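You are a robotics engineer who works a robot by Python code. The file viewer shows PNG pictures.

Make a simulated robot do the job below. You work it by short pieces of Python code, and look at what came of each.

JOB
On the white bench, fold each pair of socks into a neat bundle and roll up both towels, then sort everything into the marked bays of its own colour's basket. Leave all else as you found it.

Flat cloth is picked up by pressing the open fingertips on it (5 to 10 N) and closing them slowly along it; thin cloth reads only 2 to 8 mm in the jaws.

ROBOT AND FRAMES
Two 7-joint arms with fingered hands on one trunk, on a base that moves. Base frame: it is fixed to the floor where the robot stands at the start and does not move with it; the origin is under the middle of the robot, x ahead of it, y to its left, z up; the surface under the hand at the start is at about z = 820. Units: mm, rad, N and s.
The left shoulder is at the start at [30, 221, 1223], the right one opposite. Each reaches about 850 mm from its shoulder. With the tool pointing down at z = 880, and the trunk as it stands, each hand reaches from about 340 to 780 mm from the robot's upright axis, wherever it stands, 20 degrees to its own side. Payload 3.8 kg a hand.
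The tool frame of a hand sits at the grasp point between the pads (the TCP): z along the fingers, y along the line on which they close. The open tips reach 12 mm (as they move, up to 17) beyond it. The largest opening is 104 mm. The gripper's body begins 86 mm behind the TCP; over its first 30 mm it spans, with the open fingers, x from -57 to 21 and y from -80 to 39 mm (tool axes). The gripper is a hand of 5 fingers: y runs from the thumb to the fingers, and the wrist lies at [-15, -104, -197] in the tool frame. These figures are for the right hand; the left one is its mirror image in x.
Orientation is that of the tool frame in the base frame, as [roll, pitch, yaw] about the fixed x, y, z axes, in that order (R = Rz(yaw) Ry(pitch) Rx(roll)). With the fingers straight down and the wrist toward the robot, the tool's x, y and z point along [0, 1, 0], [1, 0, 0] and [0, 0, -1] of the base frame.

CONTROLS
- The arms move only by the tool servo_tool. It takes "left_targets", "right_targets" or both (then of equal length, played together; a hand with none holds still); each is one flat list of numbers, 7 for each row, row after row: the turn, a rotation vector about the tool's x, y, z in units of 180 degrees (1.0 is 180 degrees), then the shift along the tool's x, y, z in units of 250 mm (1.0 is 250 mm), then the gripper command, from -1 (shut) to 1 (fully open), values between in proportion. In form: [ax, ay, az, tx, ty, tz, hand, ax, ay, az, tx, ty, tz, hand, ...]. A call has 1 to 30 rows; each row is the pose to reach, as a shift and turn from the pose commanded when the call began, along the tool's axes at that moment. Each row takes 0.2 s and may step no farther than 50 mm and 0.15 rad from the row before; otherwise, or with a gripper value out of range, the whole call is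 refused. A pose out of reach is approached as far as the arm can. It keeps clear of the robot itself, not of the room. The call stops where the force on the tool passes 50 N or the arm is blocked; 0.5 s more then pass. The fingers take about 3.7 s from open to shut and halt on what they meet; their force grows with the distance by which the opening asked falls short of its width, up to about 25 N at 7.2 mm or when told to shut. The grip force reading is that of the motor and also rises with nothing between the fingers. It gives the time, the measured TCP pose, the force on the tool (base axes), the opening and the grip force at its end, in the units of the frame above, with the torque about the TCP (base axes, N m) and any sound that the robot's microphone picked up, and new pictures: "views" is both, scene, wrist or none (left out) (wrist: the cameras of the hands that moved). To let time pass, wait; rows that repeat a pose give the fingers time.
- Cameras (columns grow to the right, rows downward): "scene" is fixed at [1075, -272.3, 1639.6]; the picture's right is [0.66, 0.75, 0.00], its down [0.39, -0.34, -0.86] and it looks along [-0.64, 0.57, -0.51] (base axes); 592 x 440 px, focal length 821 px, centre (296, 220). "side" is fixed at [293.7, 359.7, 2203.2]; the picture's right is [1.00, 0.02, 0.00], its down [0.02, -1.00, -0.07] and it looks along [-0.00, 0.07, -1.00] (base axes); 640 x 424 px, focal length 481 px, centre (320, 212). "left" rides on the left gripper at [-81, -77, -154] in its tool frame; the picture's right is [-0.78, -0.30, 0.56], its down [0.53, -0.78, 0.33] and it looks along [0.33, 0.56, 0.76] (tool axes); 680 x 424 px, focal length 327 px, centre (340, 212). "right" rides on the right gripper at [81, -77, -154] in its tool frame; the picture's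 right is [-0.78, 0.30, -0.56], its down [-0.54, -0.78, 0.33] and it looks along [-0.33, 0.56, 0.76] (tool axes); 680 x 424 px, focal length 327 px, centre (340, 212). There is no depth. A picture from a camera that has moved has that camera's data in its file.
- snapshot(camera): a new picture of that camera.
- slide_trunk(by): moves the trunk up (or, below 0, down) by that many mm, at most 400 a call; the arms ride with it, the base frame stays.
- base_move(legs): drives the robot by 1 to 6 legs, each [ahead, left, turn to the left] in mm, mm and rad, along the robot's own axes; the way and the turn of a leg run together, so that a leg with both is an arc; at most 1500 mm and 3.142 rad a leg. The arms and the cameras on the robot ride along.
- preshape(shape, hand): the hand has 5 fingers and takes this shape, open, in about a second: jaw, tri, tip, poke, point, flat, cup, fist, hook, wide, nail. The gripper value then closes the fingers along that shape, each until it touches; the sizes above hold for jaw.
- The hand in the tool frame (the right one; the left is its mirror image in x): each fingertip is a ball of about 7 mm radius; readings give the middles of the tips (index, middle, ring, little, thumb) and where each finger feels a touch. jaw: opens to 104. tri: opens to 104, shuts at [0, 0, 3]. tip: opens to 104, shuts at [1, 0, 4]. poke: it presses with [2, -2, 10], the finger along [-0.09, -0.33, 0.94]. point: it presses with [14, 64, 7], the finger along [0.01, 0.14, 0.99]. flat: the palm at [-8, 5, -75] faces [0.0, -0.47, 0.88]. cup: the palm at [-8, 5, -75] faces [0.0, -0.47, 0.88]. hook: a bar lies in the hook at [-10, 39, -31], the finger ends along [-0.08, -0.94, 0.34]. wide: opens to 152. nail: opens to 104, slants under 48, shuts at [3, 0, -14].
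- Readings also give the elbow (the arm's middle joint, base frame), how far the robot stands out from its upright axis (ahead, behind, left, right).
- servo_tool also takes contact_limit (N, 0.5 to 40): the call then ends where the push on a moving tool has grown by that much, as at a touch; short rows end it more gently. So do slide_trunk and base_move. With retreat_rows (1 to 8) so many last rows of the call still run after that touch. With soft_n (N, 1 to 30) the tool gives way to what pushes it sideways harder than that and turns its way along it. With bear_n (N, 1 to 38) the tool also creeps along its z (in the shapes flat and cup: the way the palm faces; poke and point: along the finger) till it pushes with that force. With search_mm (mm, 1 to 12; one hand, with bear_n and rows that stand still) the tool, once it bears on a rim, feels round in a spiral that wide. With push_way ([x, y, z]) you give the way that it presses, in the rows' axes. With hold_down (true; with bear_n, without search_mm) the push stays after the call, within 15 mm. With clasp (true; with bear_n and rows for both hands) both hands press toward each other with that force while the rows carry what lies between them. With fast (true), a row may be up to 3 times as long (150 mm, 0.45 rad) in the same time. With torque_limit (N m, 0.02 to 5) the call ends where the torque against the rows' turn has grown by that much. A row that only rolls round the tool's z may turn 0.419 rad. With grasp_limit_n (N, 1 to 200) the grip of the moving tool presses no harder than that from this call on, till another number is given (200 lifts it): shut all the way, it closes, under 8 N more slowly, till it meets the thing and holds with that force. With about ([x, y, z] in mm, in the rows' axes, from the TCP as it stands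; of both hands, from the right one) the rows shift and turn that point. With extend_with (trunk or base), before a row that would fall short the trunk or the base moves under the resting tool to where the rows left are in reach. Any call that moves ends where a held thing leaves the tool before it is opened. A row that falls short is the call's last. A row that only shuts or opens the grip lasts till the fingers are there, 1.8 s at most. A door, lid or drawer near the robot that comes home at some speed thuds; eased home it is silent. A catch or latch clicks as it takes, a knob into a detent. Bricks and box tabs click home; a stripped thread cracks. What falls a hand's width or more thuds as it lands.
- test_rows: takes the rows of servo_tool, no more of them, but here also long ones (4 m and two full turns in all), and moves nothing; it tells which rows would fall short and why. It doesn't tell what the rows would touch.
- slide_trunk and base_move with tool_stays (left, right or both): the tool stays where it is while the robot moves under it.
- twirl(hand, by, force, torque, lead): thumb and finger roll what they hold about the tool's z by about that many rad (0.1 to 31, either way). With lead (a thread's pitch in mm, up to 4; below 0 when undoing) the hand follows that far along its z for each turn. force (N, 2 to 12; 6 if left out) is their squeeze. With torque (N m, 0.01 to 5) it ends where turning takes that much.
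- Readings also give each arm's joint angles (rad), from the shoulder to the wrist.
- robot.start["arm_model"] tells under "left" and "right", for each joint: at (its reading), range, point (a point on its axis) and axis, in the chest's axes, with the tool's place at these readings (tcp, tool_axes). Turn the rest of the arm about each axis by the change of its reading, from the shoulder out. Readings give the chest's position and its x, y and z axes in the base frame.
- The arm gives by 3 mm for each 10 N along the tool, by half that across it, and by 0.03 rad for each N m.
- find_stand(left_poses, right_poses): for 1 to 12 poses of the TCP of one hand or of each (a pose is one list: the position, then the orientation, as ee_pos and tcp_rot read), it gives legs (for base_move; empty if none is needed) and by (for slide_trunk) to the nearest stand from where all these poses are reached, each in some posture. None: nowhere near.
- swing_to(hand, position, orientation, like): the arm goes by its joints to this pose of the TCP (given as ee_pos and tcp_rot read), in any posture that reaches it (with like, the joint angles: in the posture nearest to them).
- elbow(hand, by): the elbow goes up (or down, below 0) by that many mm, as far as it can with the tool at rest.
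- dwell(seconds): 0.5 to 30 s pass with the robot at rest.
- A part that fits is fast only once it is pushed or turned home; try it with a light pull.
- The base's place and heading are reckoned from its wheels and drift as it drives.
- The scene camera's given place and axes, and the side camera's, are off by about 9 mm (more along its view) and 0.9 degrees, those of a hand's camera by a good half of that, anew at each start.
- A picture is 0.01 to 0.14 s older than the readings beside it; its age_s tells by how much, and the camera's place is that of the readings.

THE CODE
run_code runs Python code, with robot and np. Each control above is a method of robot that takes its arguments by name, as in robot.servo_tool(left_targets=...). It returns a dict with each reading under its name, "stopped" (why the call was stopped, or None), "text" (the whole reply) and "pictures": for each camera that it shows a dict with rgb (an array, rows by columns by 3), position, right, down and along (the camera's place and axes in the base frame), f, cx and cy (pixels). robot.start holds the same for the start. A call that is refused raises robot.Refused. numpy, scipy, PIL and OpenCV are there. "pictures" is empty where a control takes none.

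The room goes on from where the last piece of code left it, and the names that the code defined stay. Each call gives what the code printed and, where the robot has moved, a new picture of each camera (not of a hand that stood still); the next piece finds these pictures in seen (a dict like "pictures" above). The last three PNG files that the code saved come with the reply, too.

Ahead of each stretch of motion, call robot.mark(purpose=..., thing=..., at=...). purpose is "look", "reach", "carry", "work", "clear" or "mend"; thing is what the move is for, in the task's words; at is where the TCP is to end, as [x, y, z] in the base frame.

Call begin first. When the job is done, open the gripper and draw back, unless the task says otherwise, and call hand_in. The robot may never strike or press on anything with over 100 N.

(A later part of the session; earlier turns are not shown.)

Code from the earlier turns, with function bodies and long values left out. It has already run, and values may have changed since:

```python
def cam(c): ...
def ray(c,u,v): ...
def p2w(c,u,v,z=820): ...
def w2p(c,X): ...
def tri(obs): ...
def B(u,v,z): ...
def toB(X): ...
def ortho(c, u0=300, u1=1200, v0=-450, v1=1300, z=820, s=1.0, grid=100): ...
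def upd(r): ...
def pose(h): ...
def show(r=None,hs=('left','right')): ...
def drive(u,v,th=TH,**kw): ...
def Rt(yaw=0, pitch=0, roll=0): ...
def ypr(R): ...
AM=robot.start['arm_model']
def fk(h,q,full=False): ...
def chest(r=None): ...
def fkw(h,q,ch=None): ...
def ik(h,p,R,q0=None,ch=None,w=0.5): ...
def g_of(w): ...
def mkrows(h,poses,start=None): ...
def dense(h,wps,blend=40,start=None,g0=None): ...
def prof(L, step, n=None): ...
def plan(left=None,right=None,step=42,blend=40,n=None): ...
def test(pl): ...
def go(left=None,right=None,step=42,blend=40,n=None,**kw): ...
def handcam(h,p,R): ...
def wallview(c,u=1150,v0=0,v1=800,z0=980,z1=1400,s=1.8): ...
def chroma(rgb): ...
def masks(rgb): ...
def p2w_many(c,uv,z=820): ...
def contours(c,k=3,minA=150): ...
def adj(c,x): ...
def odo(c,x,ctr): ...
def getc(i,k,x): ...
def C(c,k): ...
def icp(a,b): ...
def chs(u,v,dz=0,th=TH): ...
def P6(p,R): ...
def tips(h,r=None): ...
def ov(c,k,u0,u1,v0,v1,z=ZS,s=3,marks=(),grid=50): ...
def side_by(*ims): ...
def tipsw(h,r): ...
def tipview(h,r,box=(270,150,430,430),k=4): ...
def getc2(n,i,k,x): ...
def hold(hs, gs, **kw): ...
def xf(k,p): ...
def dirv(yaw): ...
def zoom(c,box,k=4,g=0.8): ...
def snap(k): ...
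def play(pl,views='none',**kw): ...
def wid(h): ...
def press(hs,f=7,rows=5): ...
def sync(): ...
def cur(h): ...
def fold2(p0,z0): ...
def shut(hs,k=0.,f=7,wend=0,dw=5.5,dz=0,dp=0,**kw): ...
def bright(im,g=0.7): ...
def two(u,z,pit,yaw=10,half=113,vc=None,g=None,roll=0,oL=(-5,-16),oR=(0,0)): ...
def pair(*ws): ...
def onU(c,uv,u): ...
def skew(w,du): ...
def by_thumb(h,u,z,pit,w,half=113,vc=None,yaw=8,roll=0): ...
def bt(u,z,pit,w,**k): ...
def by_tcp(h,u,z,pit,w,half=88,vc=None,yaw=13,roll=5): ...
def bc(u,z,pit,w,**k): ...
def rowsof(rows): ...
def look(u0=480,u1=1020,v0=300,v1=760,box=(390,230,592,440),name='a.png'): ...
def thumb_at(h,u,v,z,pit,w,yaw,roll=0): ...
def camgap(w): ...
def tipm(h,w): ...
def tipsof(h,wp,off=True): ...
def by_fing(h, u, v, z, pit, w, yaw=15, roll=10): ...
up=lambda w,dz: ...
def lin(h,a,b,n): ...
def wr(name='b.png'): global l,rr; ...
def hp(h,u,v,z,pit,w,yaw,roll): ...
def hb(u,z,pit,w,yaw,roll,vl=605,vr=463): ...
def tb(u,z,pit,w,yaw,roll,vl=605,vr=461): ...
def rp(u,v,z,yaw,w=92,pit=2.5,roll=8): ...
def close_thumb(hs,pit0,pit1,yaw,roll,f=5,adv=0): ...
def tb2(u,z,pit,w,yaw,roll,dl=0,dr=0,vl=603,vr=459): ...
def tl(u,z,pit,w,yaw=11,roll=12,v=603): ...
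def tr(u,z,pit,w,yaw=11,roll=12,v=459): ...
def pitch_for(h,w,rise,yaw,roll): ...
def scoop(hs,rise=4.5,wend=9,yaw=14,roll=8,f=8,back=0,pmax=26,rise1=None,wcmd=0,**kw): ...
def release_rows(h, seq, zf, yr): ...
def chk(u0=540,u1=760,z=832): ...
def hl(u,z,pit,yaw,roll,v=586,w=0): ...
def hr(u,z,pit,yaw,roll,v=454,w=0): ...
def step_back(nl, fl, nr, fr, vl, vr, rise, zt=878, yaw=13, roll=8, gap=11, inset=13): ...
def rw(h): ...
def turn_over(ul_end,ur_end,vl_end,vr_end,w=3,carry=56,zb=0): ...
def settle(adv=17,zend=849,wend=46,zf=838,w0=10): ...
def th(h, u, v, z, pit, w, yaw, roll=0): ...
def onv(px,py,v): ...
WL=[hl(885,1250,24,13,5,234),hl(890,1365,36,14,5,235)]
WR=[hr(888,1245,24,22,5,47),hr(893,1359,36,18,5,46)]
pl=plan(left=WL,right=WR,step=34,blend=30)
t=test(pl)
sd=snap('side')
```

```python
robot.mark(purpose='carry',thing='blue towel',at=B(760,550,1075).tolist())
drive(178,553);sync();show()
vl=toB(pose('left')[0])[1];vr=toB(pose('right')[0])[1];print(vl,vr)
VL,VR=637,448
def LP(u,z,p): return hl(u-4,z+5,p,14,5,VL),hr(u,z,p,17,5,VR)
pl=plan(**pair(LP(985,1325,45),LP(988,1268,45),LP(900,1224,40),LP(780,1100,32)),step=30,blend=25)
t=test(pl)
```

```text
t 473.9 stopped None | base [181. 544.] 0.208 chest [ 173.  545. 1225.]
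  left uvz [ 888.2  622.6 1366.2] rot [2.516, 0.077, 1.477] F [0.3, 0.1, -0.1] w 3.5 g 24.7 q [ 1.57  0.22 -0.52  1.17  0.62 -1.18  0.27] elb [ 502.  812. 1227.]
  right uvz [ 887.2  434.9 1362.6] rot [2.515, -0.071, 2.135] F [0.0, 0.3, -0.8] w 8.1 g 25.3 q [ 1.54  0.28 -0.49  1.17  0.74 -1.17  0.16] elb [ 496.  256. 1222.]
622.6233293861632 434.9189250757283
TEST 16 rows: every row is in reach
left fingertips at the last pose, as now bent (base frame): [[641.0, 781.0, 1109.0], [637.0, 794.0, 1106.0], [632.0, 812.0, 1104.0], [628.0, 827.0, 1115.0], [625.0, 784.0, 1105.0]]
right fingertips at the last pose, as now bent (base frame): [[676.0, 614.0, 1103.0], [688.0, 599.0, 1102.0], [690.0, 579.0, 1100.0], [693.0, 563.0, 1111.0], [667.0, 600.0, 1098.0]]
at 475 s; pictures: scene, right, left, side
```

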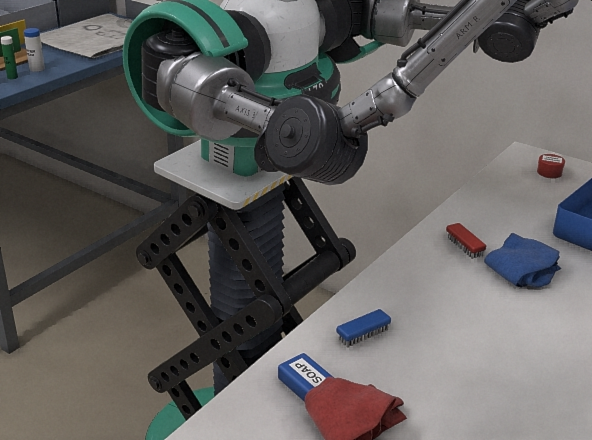

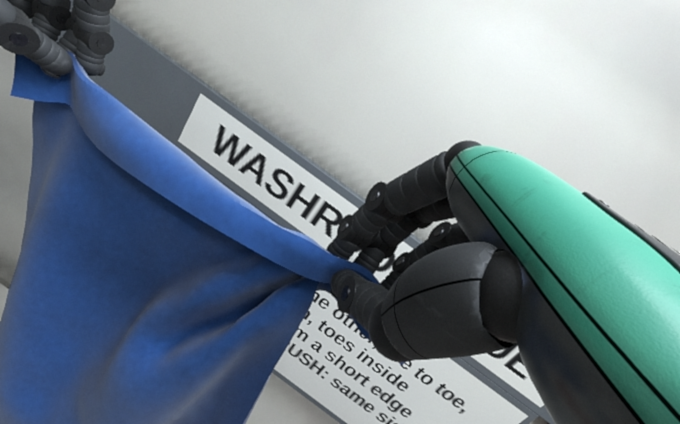

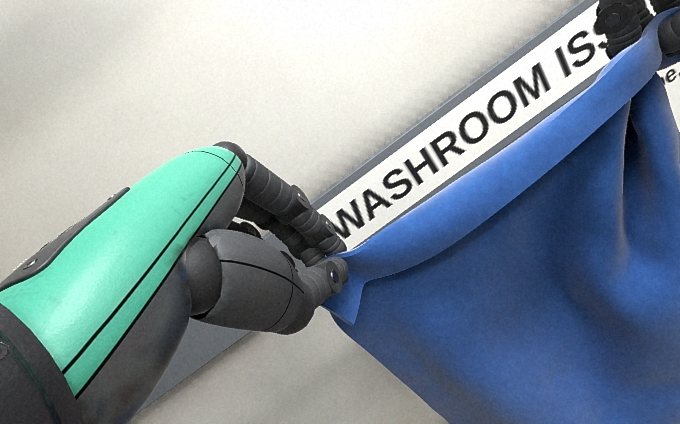

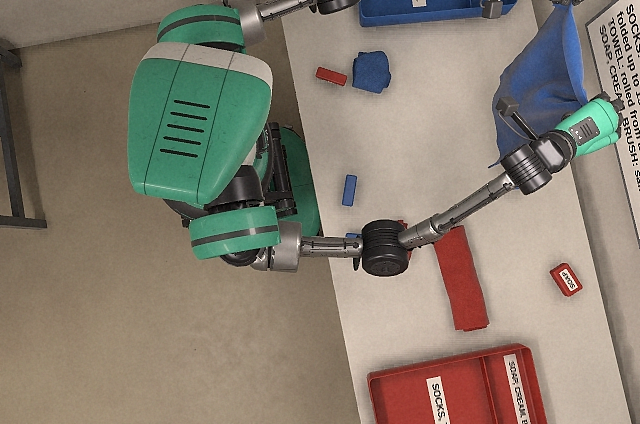

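```python
sd=snap('side')
bright(ov(sd,'side',760,1120,280,780,z=897,s=2)).save('a.png')
```

```text
at 476 s; pictures: a.png
```

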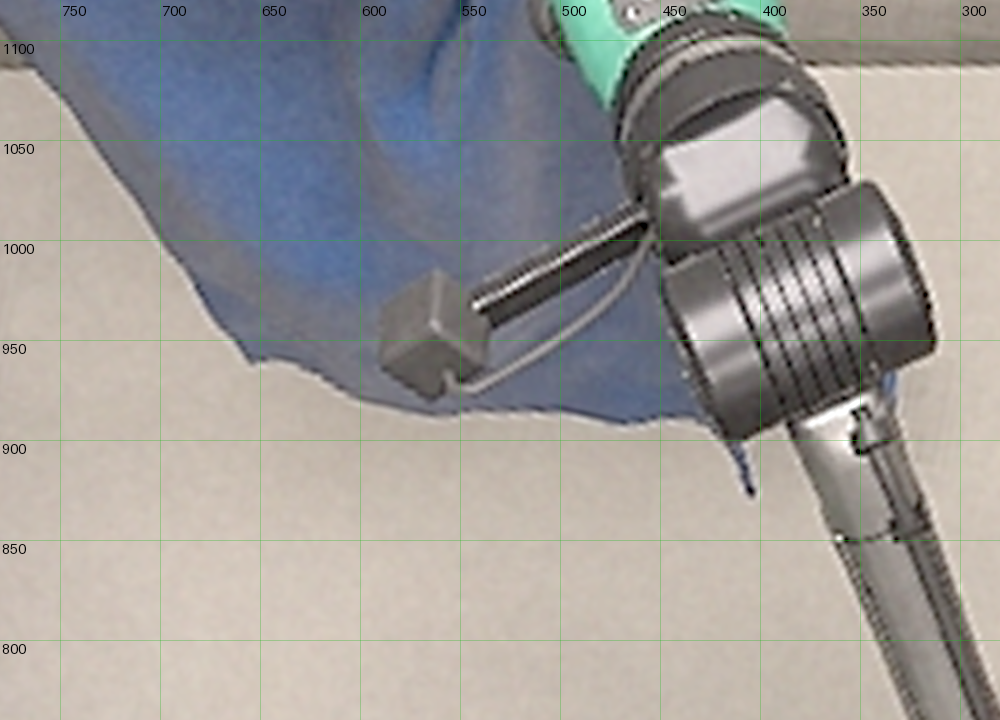

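```python
VL,VR=640,452
pl=plan(**pair(LP(985,1330,45),LP(988,1270,45),LP(900,1226,40),LP(790,1112,32)),step=28,blend=25)
play(pl);show()
look(560,1120,280,800)
wr()
```

```text
t 480.2 stopped None | base [181. 544.] 0.208 chest [ 172.  544. 1225.]
  left uvz [ 785.8  638.9 1117.4] rot [2.575, 0.072, 1.495] F [0.4, 0.1, -0.3] w 3.2 g 25.3 q [ 0.77  0.51 -0.5   1.96  0.42 -1.12  0.51] elb [ 402.  894. 1040.]
  right uvz [ 789.9  450.5 1111.8] rot [2.574, -0.074, 2.121] F [0.2, 0.1, -0.7] w 7.6 g 24.8 q [ 0.76  0.49 -0.48  1.92  0.48 -1.07  0.42] elb [ 400.  196. 1036.]
at 481 s; pictures: scene, right, left, side, a.png, b.png
```

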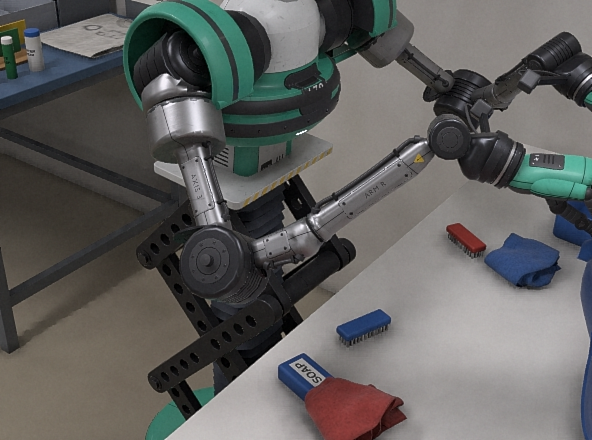

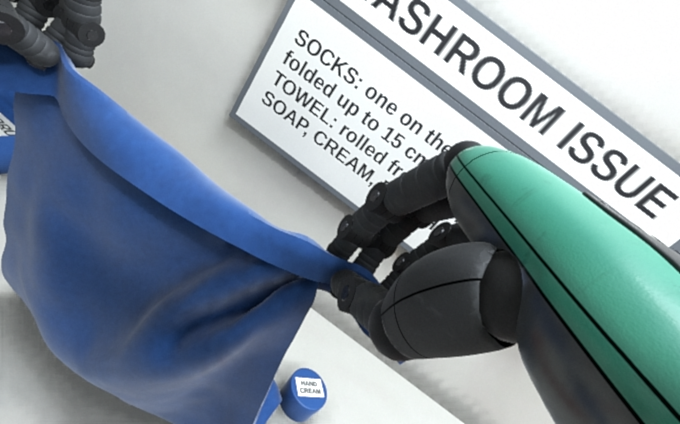

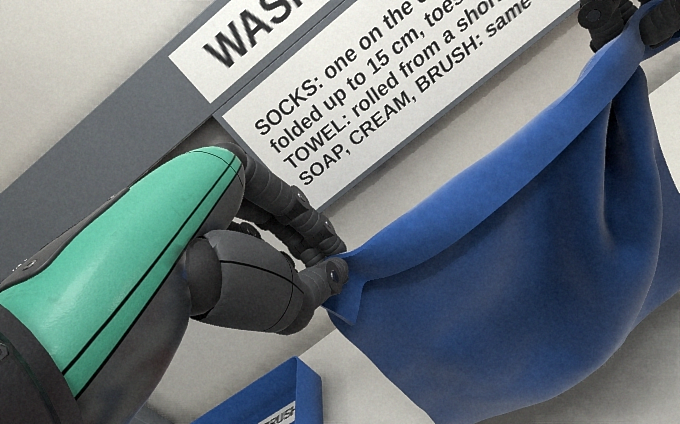

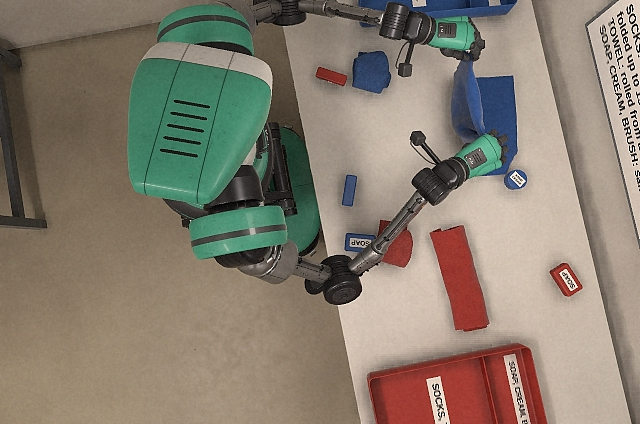

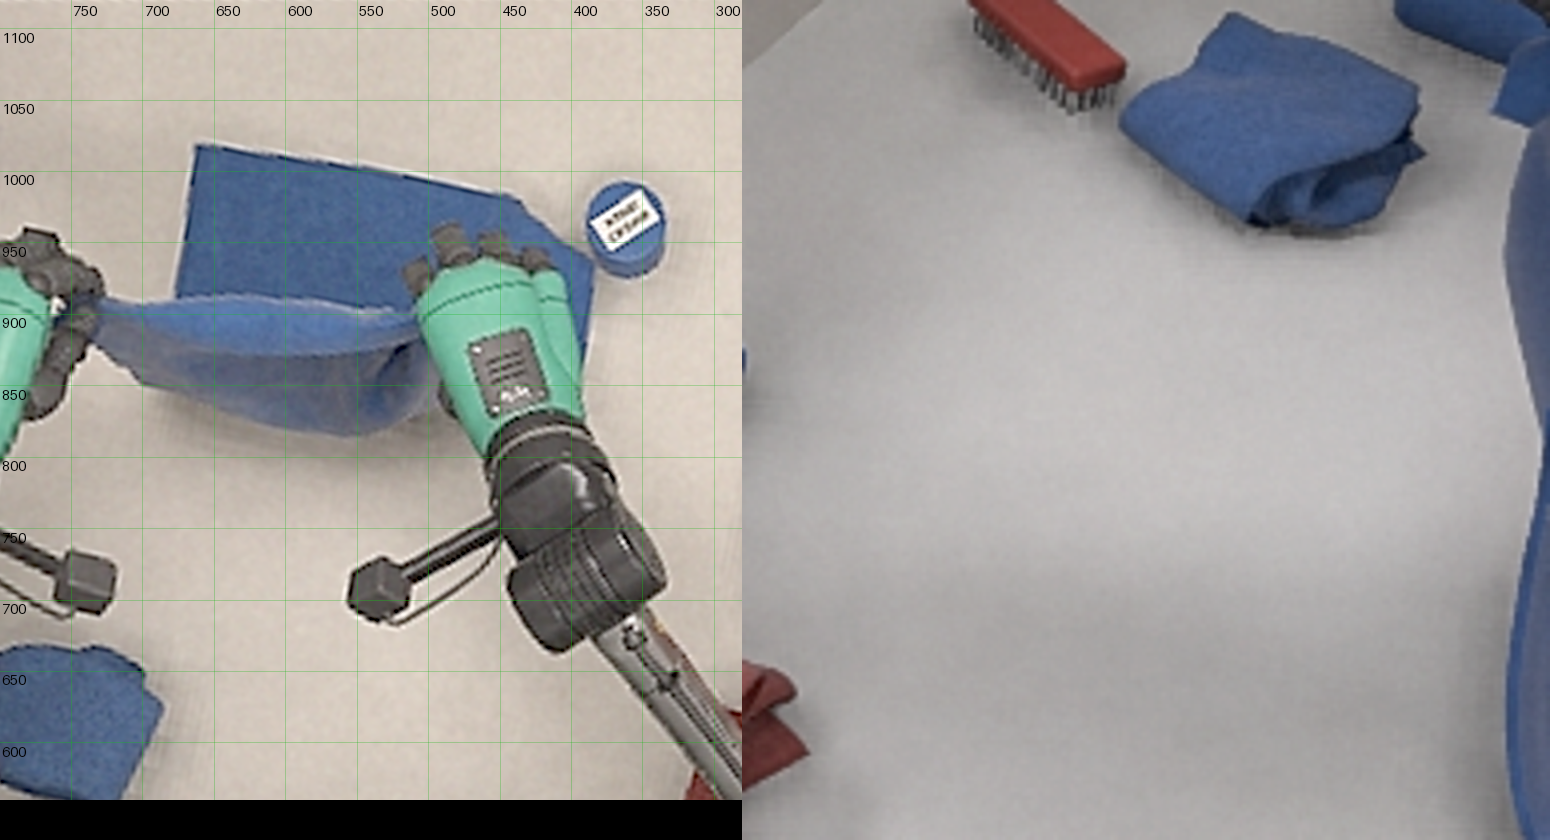

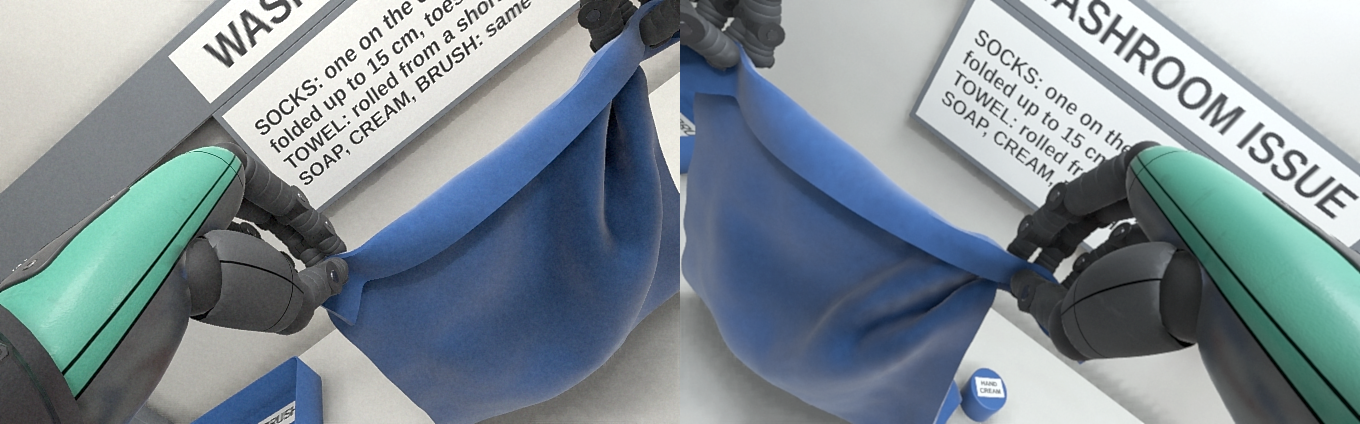

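```python
sync()
VL,VR=644,458
WL=[hl(690,1050,25,14,5,VL),hl(585,966,15,14,6,VL)]
WR=[hr(712,1035,25,17,5,VR),hr(617,955,15,18,6,VR)]
pl=plan(left=WL,right=WR,step=28,blend=25);t=test(pl)
pl2=plan(left=WL+[hl(512,875,6,14,8,VL),hl(514,842,4,14,6,VL)],right=WR+[hr(540,868,6,20,8,VR),hr(542,835,4,20,6,VR)],step=28,blend=25);t=test(pl2)
print(AM['left']['range'])
for bu in (181,150,120):
    q=None
    for h,w in (('left',hl(514,842,4,14,6,VL)),('right',hr(542,835,4,20,6,VR)),('left',hl(512,875,6,14,8,VL))):
        print(bu,h,[np.round(x,2) for x in ik(h,w[0],w[1],ch=chs(bu,544))])
```

```text
TEST 10 rows: every row is in reach
left fingertips at the last pose, as now bent (base frame): [[452.0, 750.0, 966.0], [447.0, 763.0, 965.0], [442.0, 781.0, 964.0], [442.0, 796.0, 976.0], [436.0, 753.0, 967.0]]
right fingertips at the last pose, as now bent (base frame): [[513.0, 590.0, 956.0], [525.0, 576.0, 954.0], [528.0, 556.0, 954.0], [535.0, 541.0, 965.0], [504.0, 575.0, 955.0]]
TEST 16 rows: every row is in reach
left fingertips at the last pose, as now bent (base frame): [[381.0, 735.0, 840.0], [377.0, 749.0, 839.0], [371.0, 766.0, 840.0], [373.0, 781.0, 852.0], [366.0, 738.0, 844.0]]
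right fingertips at the last pose, as now bent (base frame): [[439.0, 574.0, 834.0], [451.0, 560.0, 831.0], [454.0, 540.0, 833.0], [463.0, 527.0, 844.0], [430.0, 559.0, 836.0]]
[[-1.15192, 2.96706], [-0.40143, 2.56563], [-2.56563, 2.56563], [0.03491, 2.51327], [-2.86234, 2.86234], [-2.00713, 2.00713], [-3.00197, 3.00197]]
181 left [array([ 0.  ,  0.88, -0.7 ,  2.4 ,  0.12, -1.1 ,  0.9 ]), np.float64(0.0)]
181 right [array([ 0.1 ,  0.81, -0.71,  2.29,  0.25, -1.05,  0.71]), np.float64(0.01)]
181 left [array([ 0.02,  0.95, -0.67,  2.49,  0.17, -1.1 ,  0.95]), np.float64(0.0)]
150 left [array([ 0.11,  0.85, -0.72,  2.32,  0.2 , -1.1 ,  0.86]), np.float64(0.01)]
150 right [array([ 0.17,  0.75, -0.69,  2.2 ,  0.32, -1.06,  0.65]), np.float64(0.01)]
150 left [array([ 0.1 ,  0.89, -0.65,  2.4 ,  0.25, -1.11,  0.88]), np.float64(0.01)]
120 left [array([ 0.17,  0.79, -0.69,  2.23,  0.26, -1.1 ,  0.78]), np.float64(0.0)]
120 right [array([ 0.25,  0.7 , -0.69,  2.1 ,  0.37, -1.06,  0.59]), np.float64(0.01)]
120 left [array([ 0.17,  0.83, -0.64,  2.32,  0.31, -1.11,  0.8 ]), np.float64(0.01)]
at 481 s; pictures: scene, side
```

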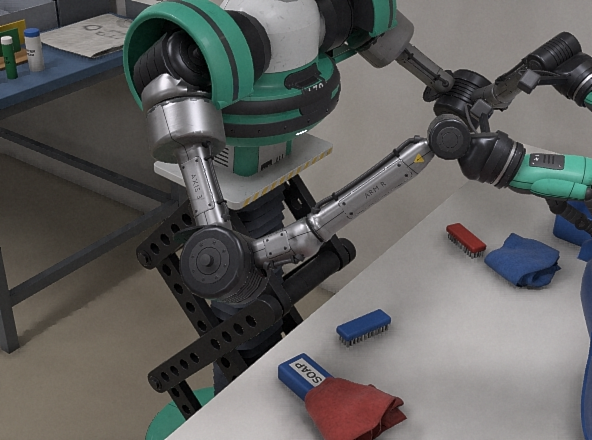

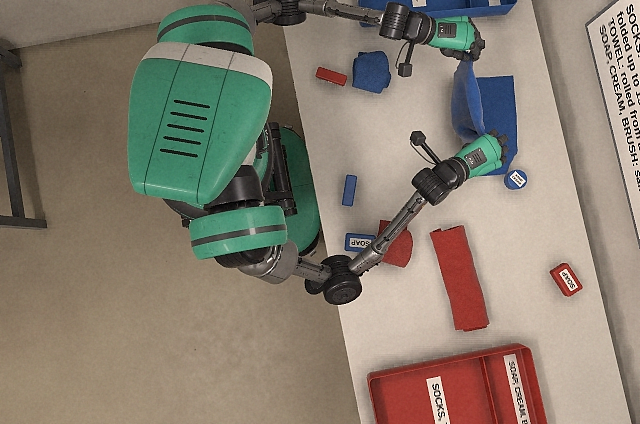

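```python
robot.mark(purpose='work',thing='blue towel (lay it flat)',at=B(530,545,838).tolist())
VL,VR=639,454
WL=[hl(690,1050,25,14,5,VL),hl(590,966,15,14,6,VL)]
WR=[hr(714,1035,25,17,5,VR),hr(622,955,15,18,6,VR)]
play(plan(left=WL,right=WR,step=26,blend=25));show()
look(460,1060,280,800)
wr()
```

```text
t 484.0 stopped None | base [181. 544.] 0.208 chest [ 172.  544. 1225.]
  left uvz [589.3 640.4 967.4] rot [2.88, 0.1, 1.504] F [0.2, 0.1, -0.2] w 3.2 g 25.1 q [ 0.19  0.75 -0.49  2.47  0.3  -1.26  0.72] elb [ 265.  953. 1004.]
  right uvz [621.8 453.7 955.7] rot [2.886, -0.098, 2.122] F [0.0, 0.1, 0.0] w 7.1 g 25.6 q [ 0.26  0.68 -0.5   2.33  0.38 -1.2   0.58] elb [282. 151. 996.]
at 484 s; pictures: scene, right, left, side, a.png, b.png
```

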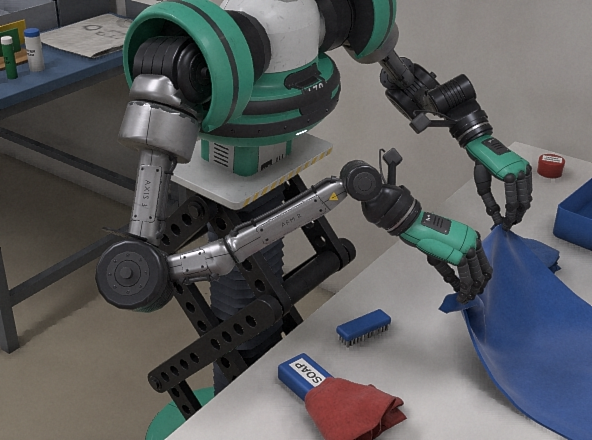

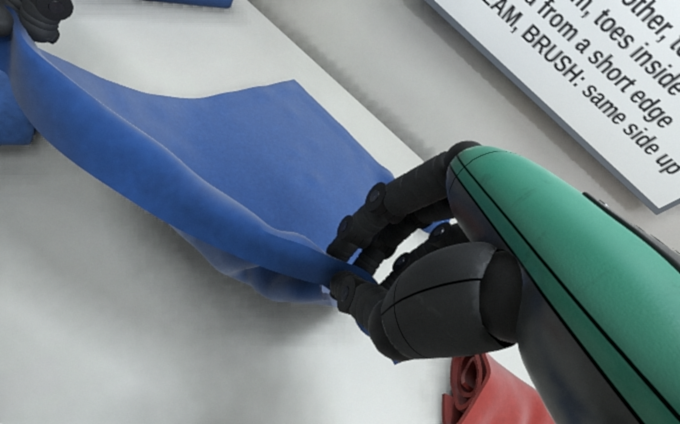

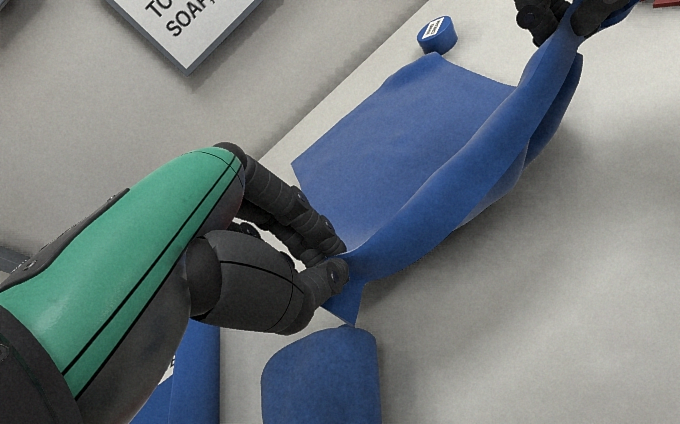

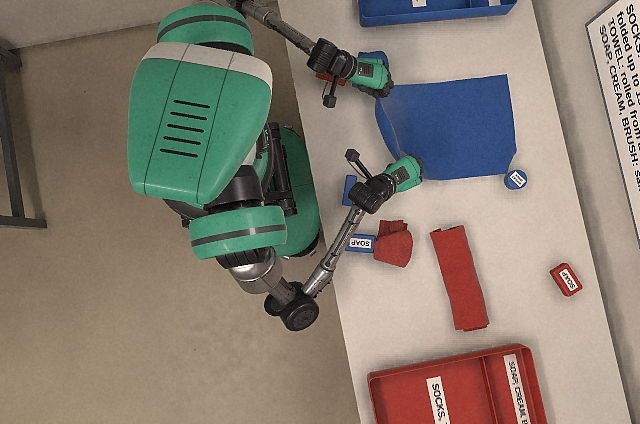

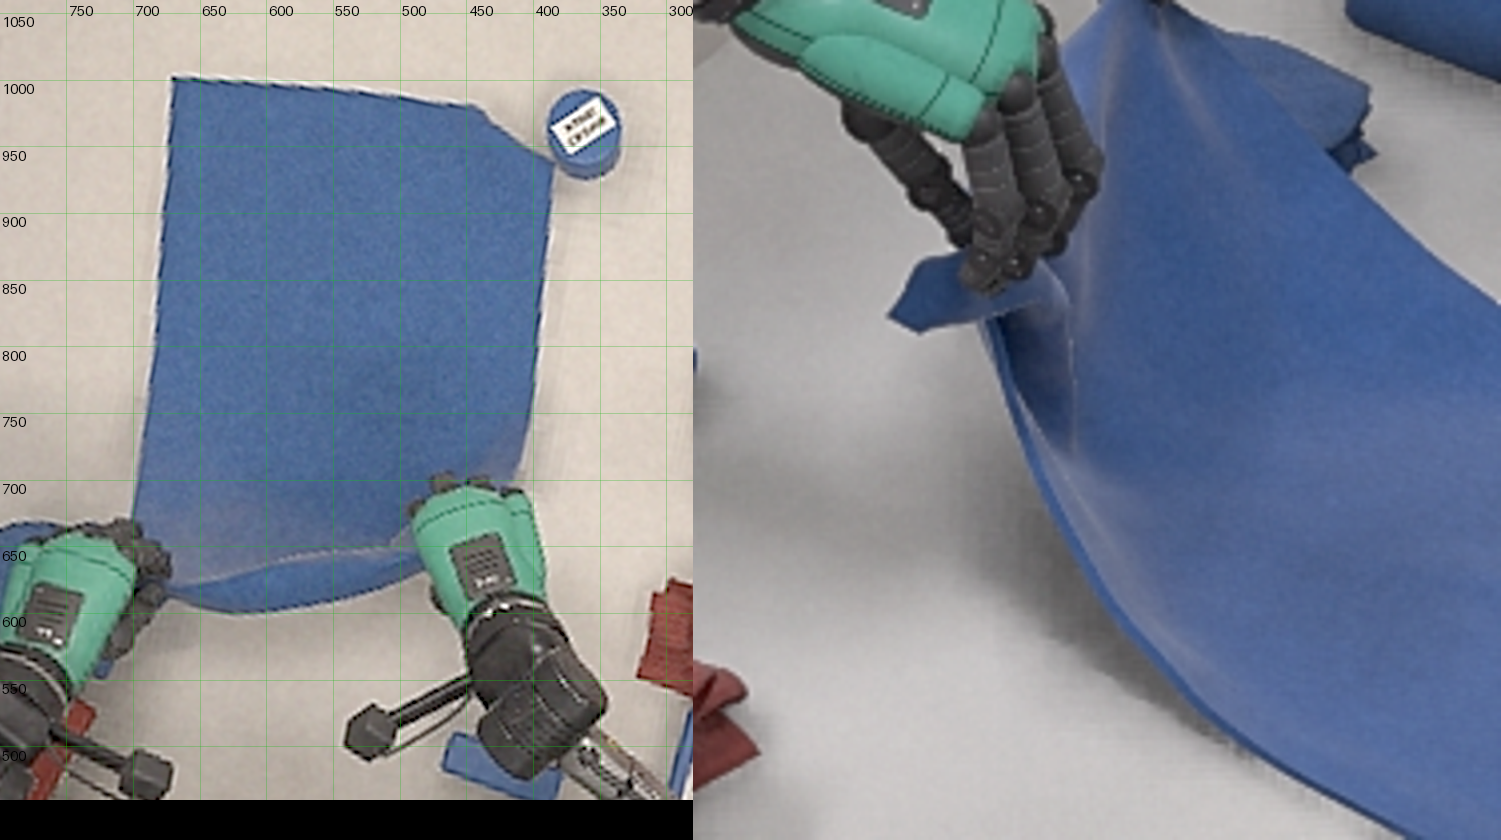

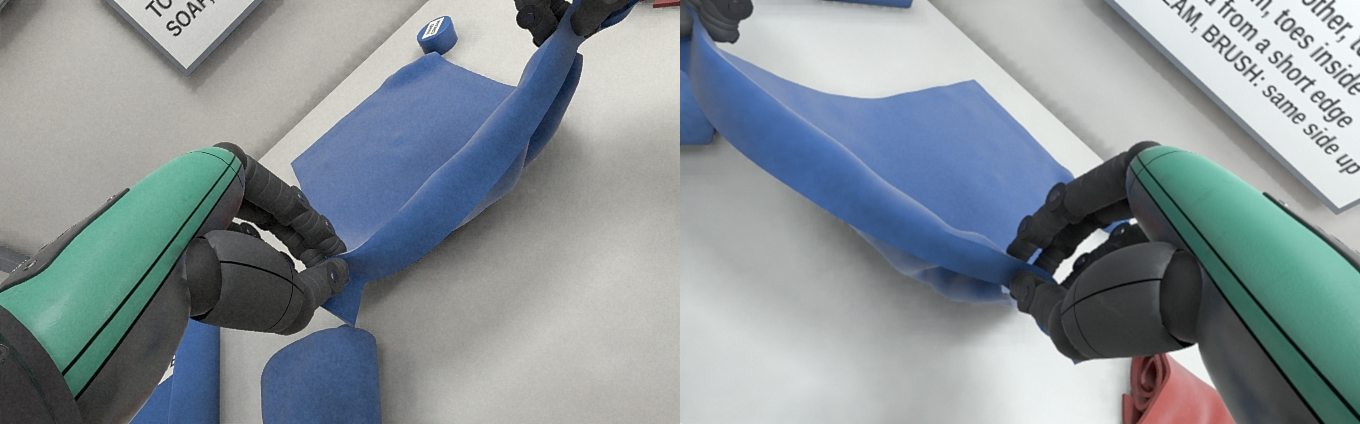

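```python
VL,VR=636,450
WL=[hl(526,880,7,14,8,VL),hl(507,850,4,13,8,VL),hl(508,842,3,13,8,VL)]
WR=[hr(562,872,7,20,6,VR),hr(540,843,4,21,5,VR),hr(541,834,3,21,5,VR)]
pl=plan(left=WL,right=WR,step=22,blend=8);t=test(pl)
if 'every row' in t['text']:
    play(pl);show()
look(440,1040,280,800)
wr()
```

```text
TEST 8 rows: every row is in reach
left fingertips at the last pose, as now bent (base frame): [[378.0, 725.0, 838.0], [372.0, 738.0, 837.0], [367.0, 755.0, 837.0], [369.0, 771.0, 848.0], [363.0, 728.0, 842.0]]
right fingertips at the last pose, as now bent (base frame): [[440.0, 567.0, 832.0], [451.0, 552.0, 830.0], [456.0, 534.0, 831.0], [464.0, 520.0, 843.0], [431.0, 552.0, 834.0]]
t 486.4 stopped None | base [181. 544.] 0.208 chest [ 171.  544. 1225.]
  left uvz [506.8 635.2 843.5] rot [3.09, 0.14, 1.551] F [0.5, 0.7, 3.8] w 3.2 g 24.7 q [-0.1   0.78 -0.61  2.41  0.12 -1.14  0.82] elb [ 201.  958. 1003.]
  right uvz [541.4 450.4 837.9] rot [3.082, -0.089, 2.155] F [0.9, 0.4, 6.9] w 5.5 g 25.2 q [ 0.03  0.75 -0.61  2.29  0.28 -1.09  0.59] elb [226. 135. 997.]
at 486 s; pictures: scene, right, left, side, a.png, b.png
```

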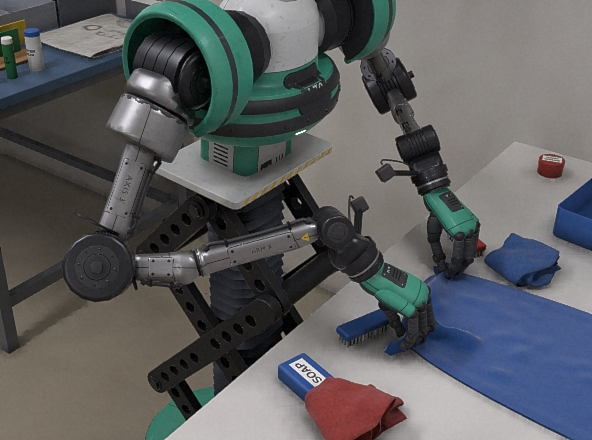

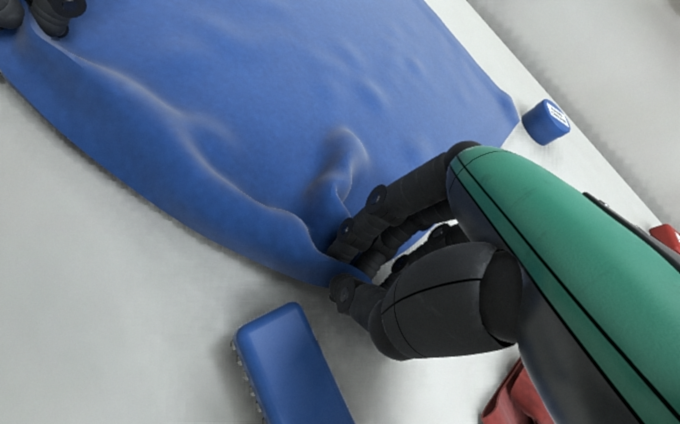

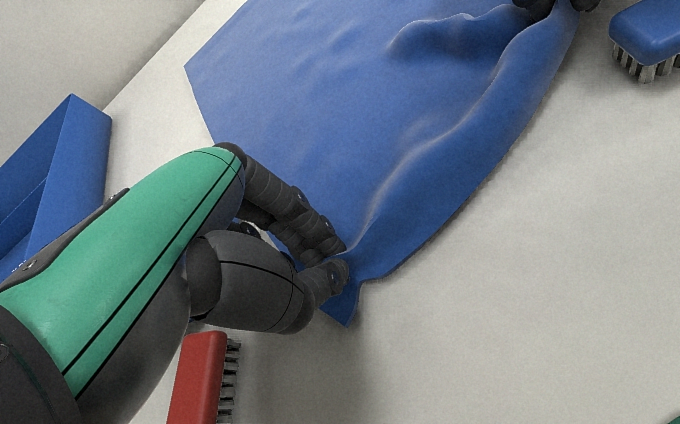

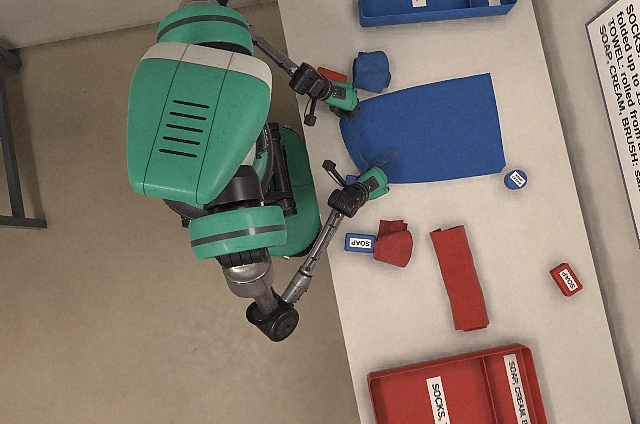

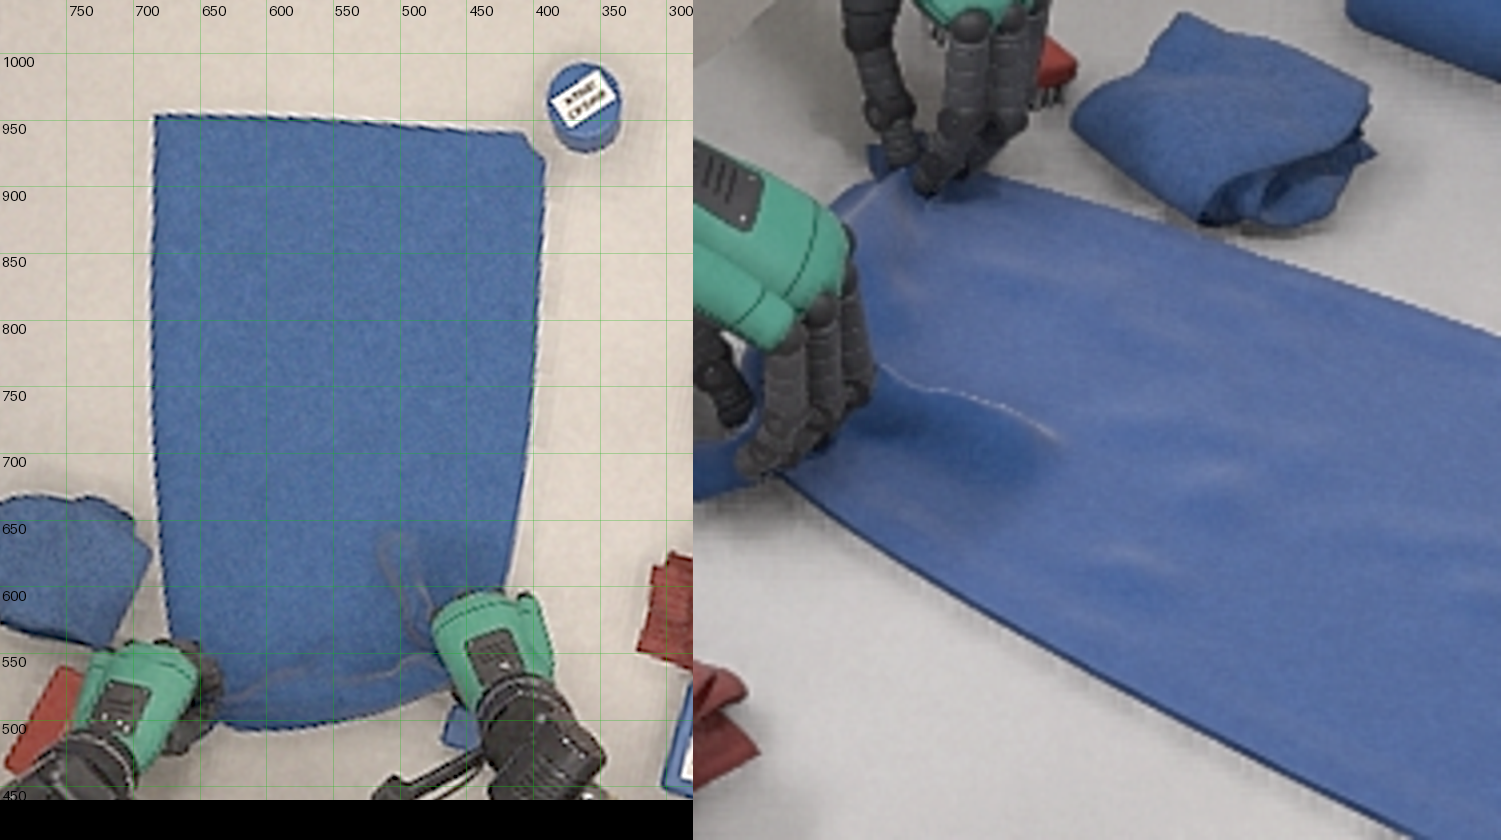

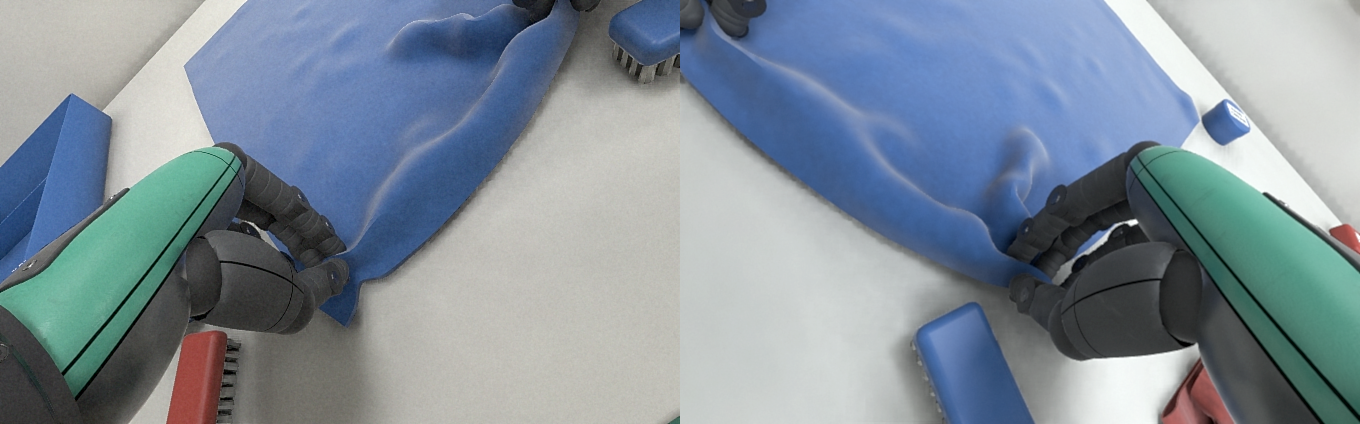

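```python
robot.mark(purpose='reach',thing='blue towel, near edge',at=B(505,490,875).tolist())
sync()
R1=[hr(541,839,3,21,5,450,w) for w in (5,11,17)]+[hr(540,843,3,21,5,450,23),hr(538,852,4,20,5,451,29),hr(534,864,6,19,5,456,34),hr(526,874,8,18,6,466,38),hr(516,880,10,17,6,478,40),hr(508,881,11,16,6,486,40)]
L1=[hl(508,z,3,13,8,636) for z in (843,843,843,843,846)]+[hl(510,852,4,13,8,636),hl(513,859,5,13,8,637),hl(516,865,6,13,8,638),hl(518,868,7,14,8,638)]
pl=dict(left=L1,right=R1);print([camgap(x)[1] for x in zip(L1,R1)]);t=test(pl)
if 'every row' in t['text']:
    play(pl);show()
chk(420,660)
```

```text
[np.float64(116.0), np.float64(116.0), np.float64(116.0), np.float64(116.0), np.float64(114.0), np.float64(109.0), np.float64(103.0), np.float64(93.0), np.float64(86.0)]
TEST 9 rows: every row is in reach
left fingertips at the last pose, as now bent (base frame): [[389.0, 729.0, 864.0], [383.0, 743.0, 862.0], [379.0, 760.0, 862.0], [380.0, 776.0, 873.0], [373.0, 733.0, 866.0]]
right fingertips at the last pose, as now bent (base frame): [[401.0, 594.0, 876.0], [411.0, 578.0, 875.0], [413.0, 559.0, 875.0], [419.0, 545.0, 886.0], [391.0, 579.0, 876.0]]
t 489.2 stopped None | base [181. 544.] 0.208 chest [ 172.  544. 1225.]
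  left uvz [518.6 638.3 866.6] rot [3.018, 0.142, 1.515] F [0.2, 0.0, 0.2] w 3.0 g 24.9 q [-0.1   0.82 -0.56  2.45  0.14 -1.09  0.81] elb [ 202.  968. 1011.]
  right uvz [507.2 485.8 877.7] rot [2.956, -0.105, 2.079] F [0.2, 0.3, -0.5] w 38.9 g 0.0 q [-0.1   0.67 -0.67  2.48 -0.06 -1.15  0.75] elb [191. 155. 983.]
at 489 s; pictures: scene, right, left, side, a.png, b.png, c.png
```

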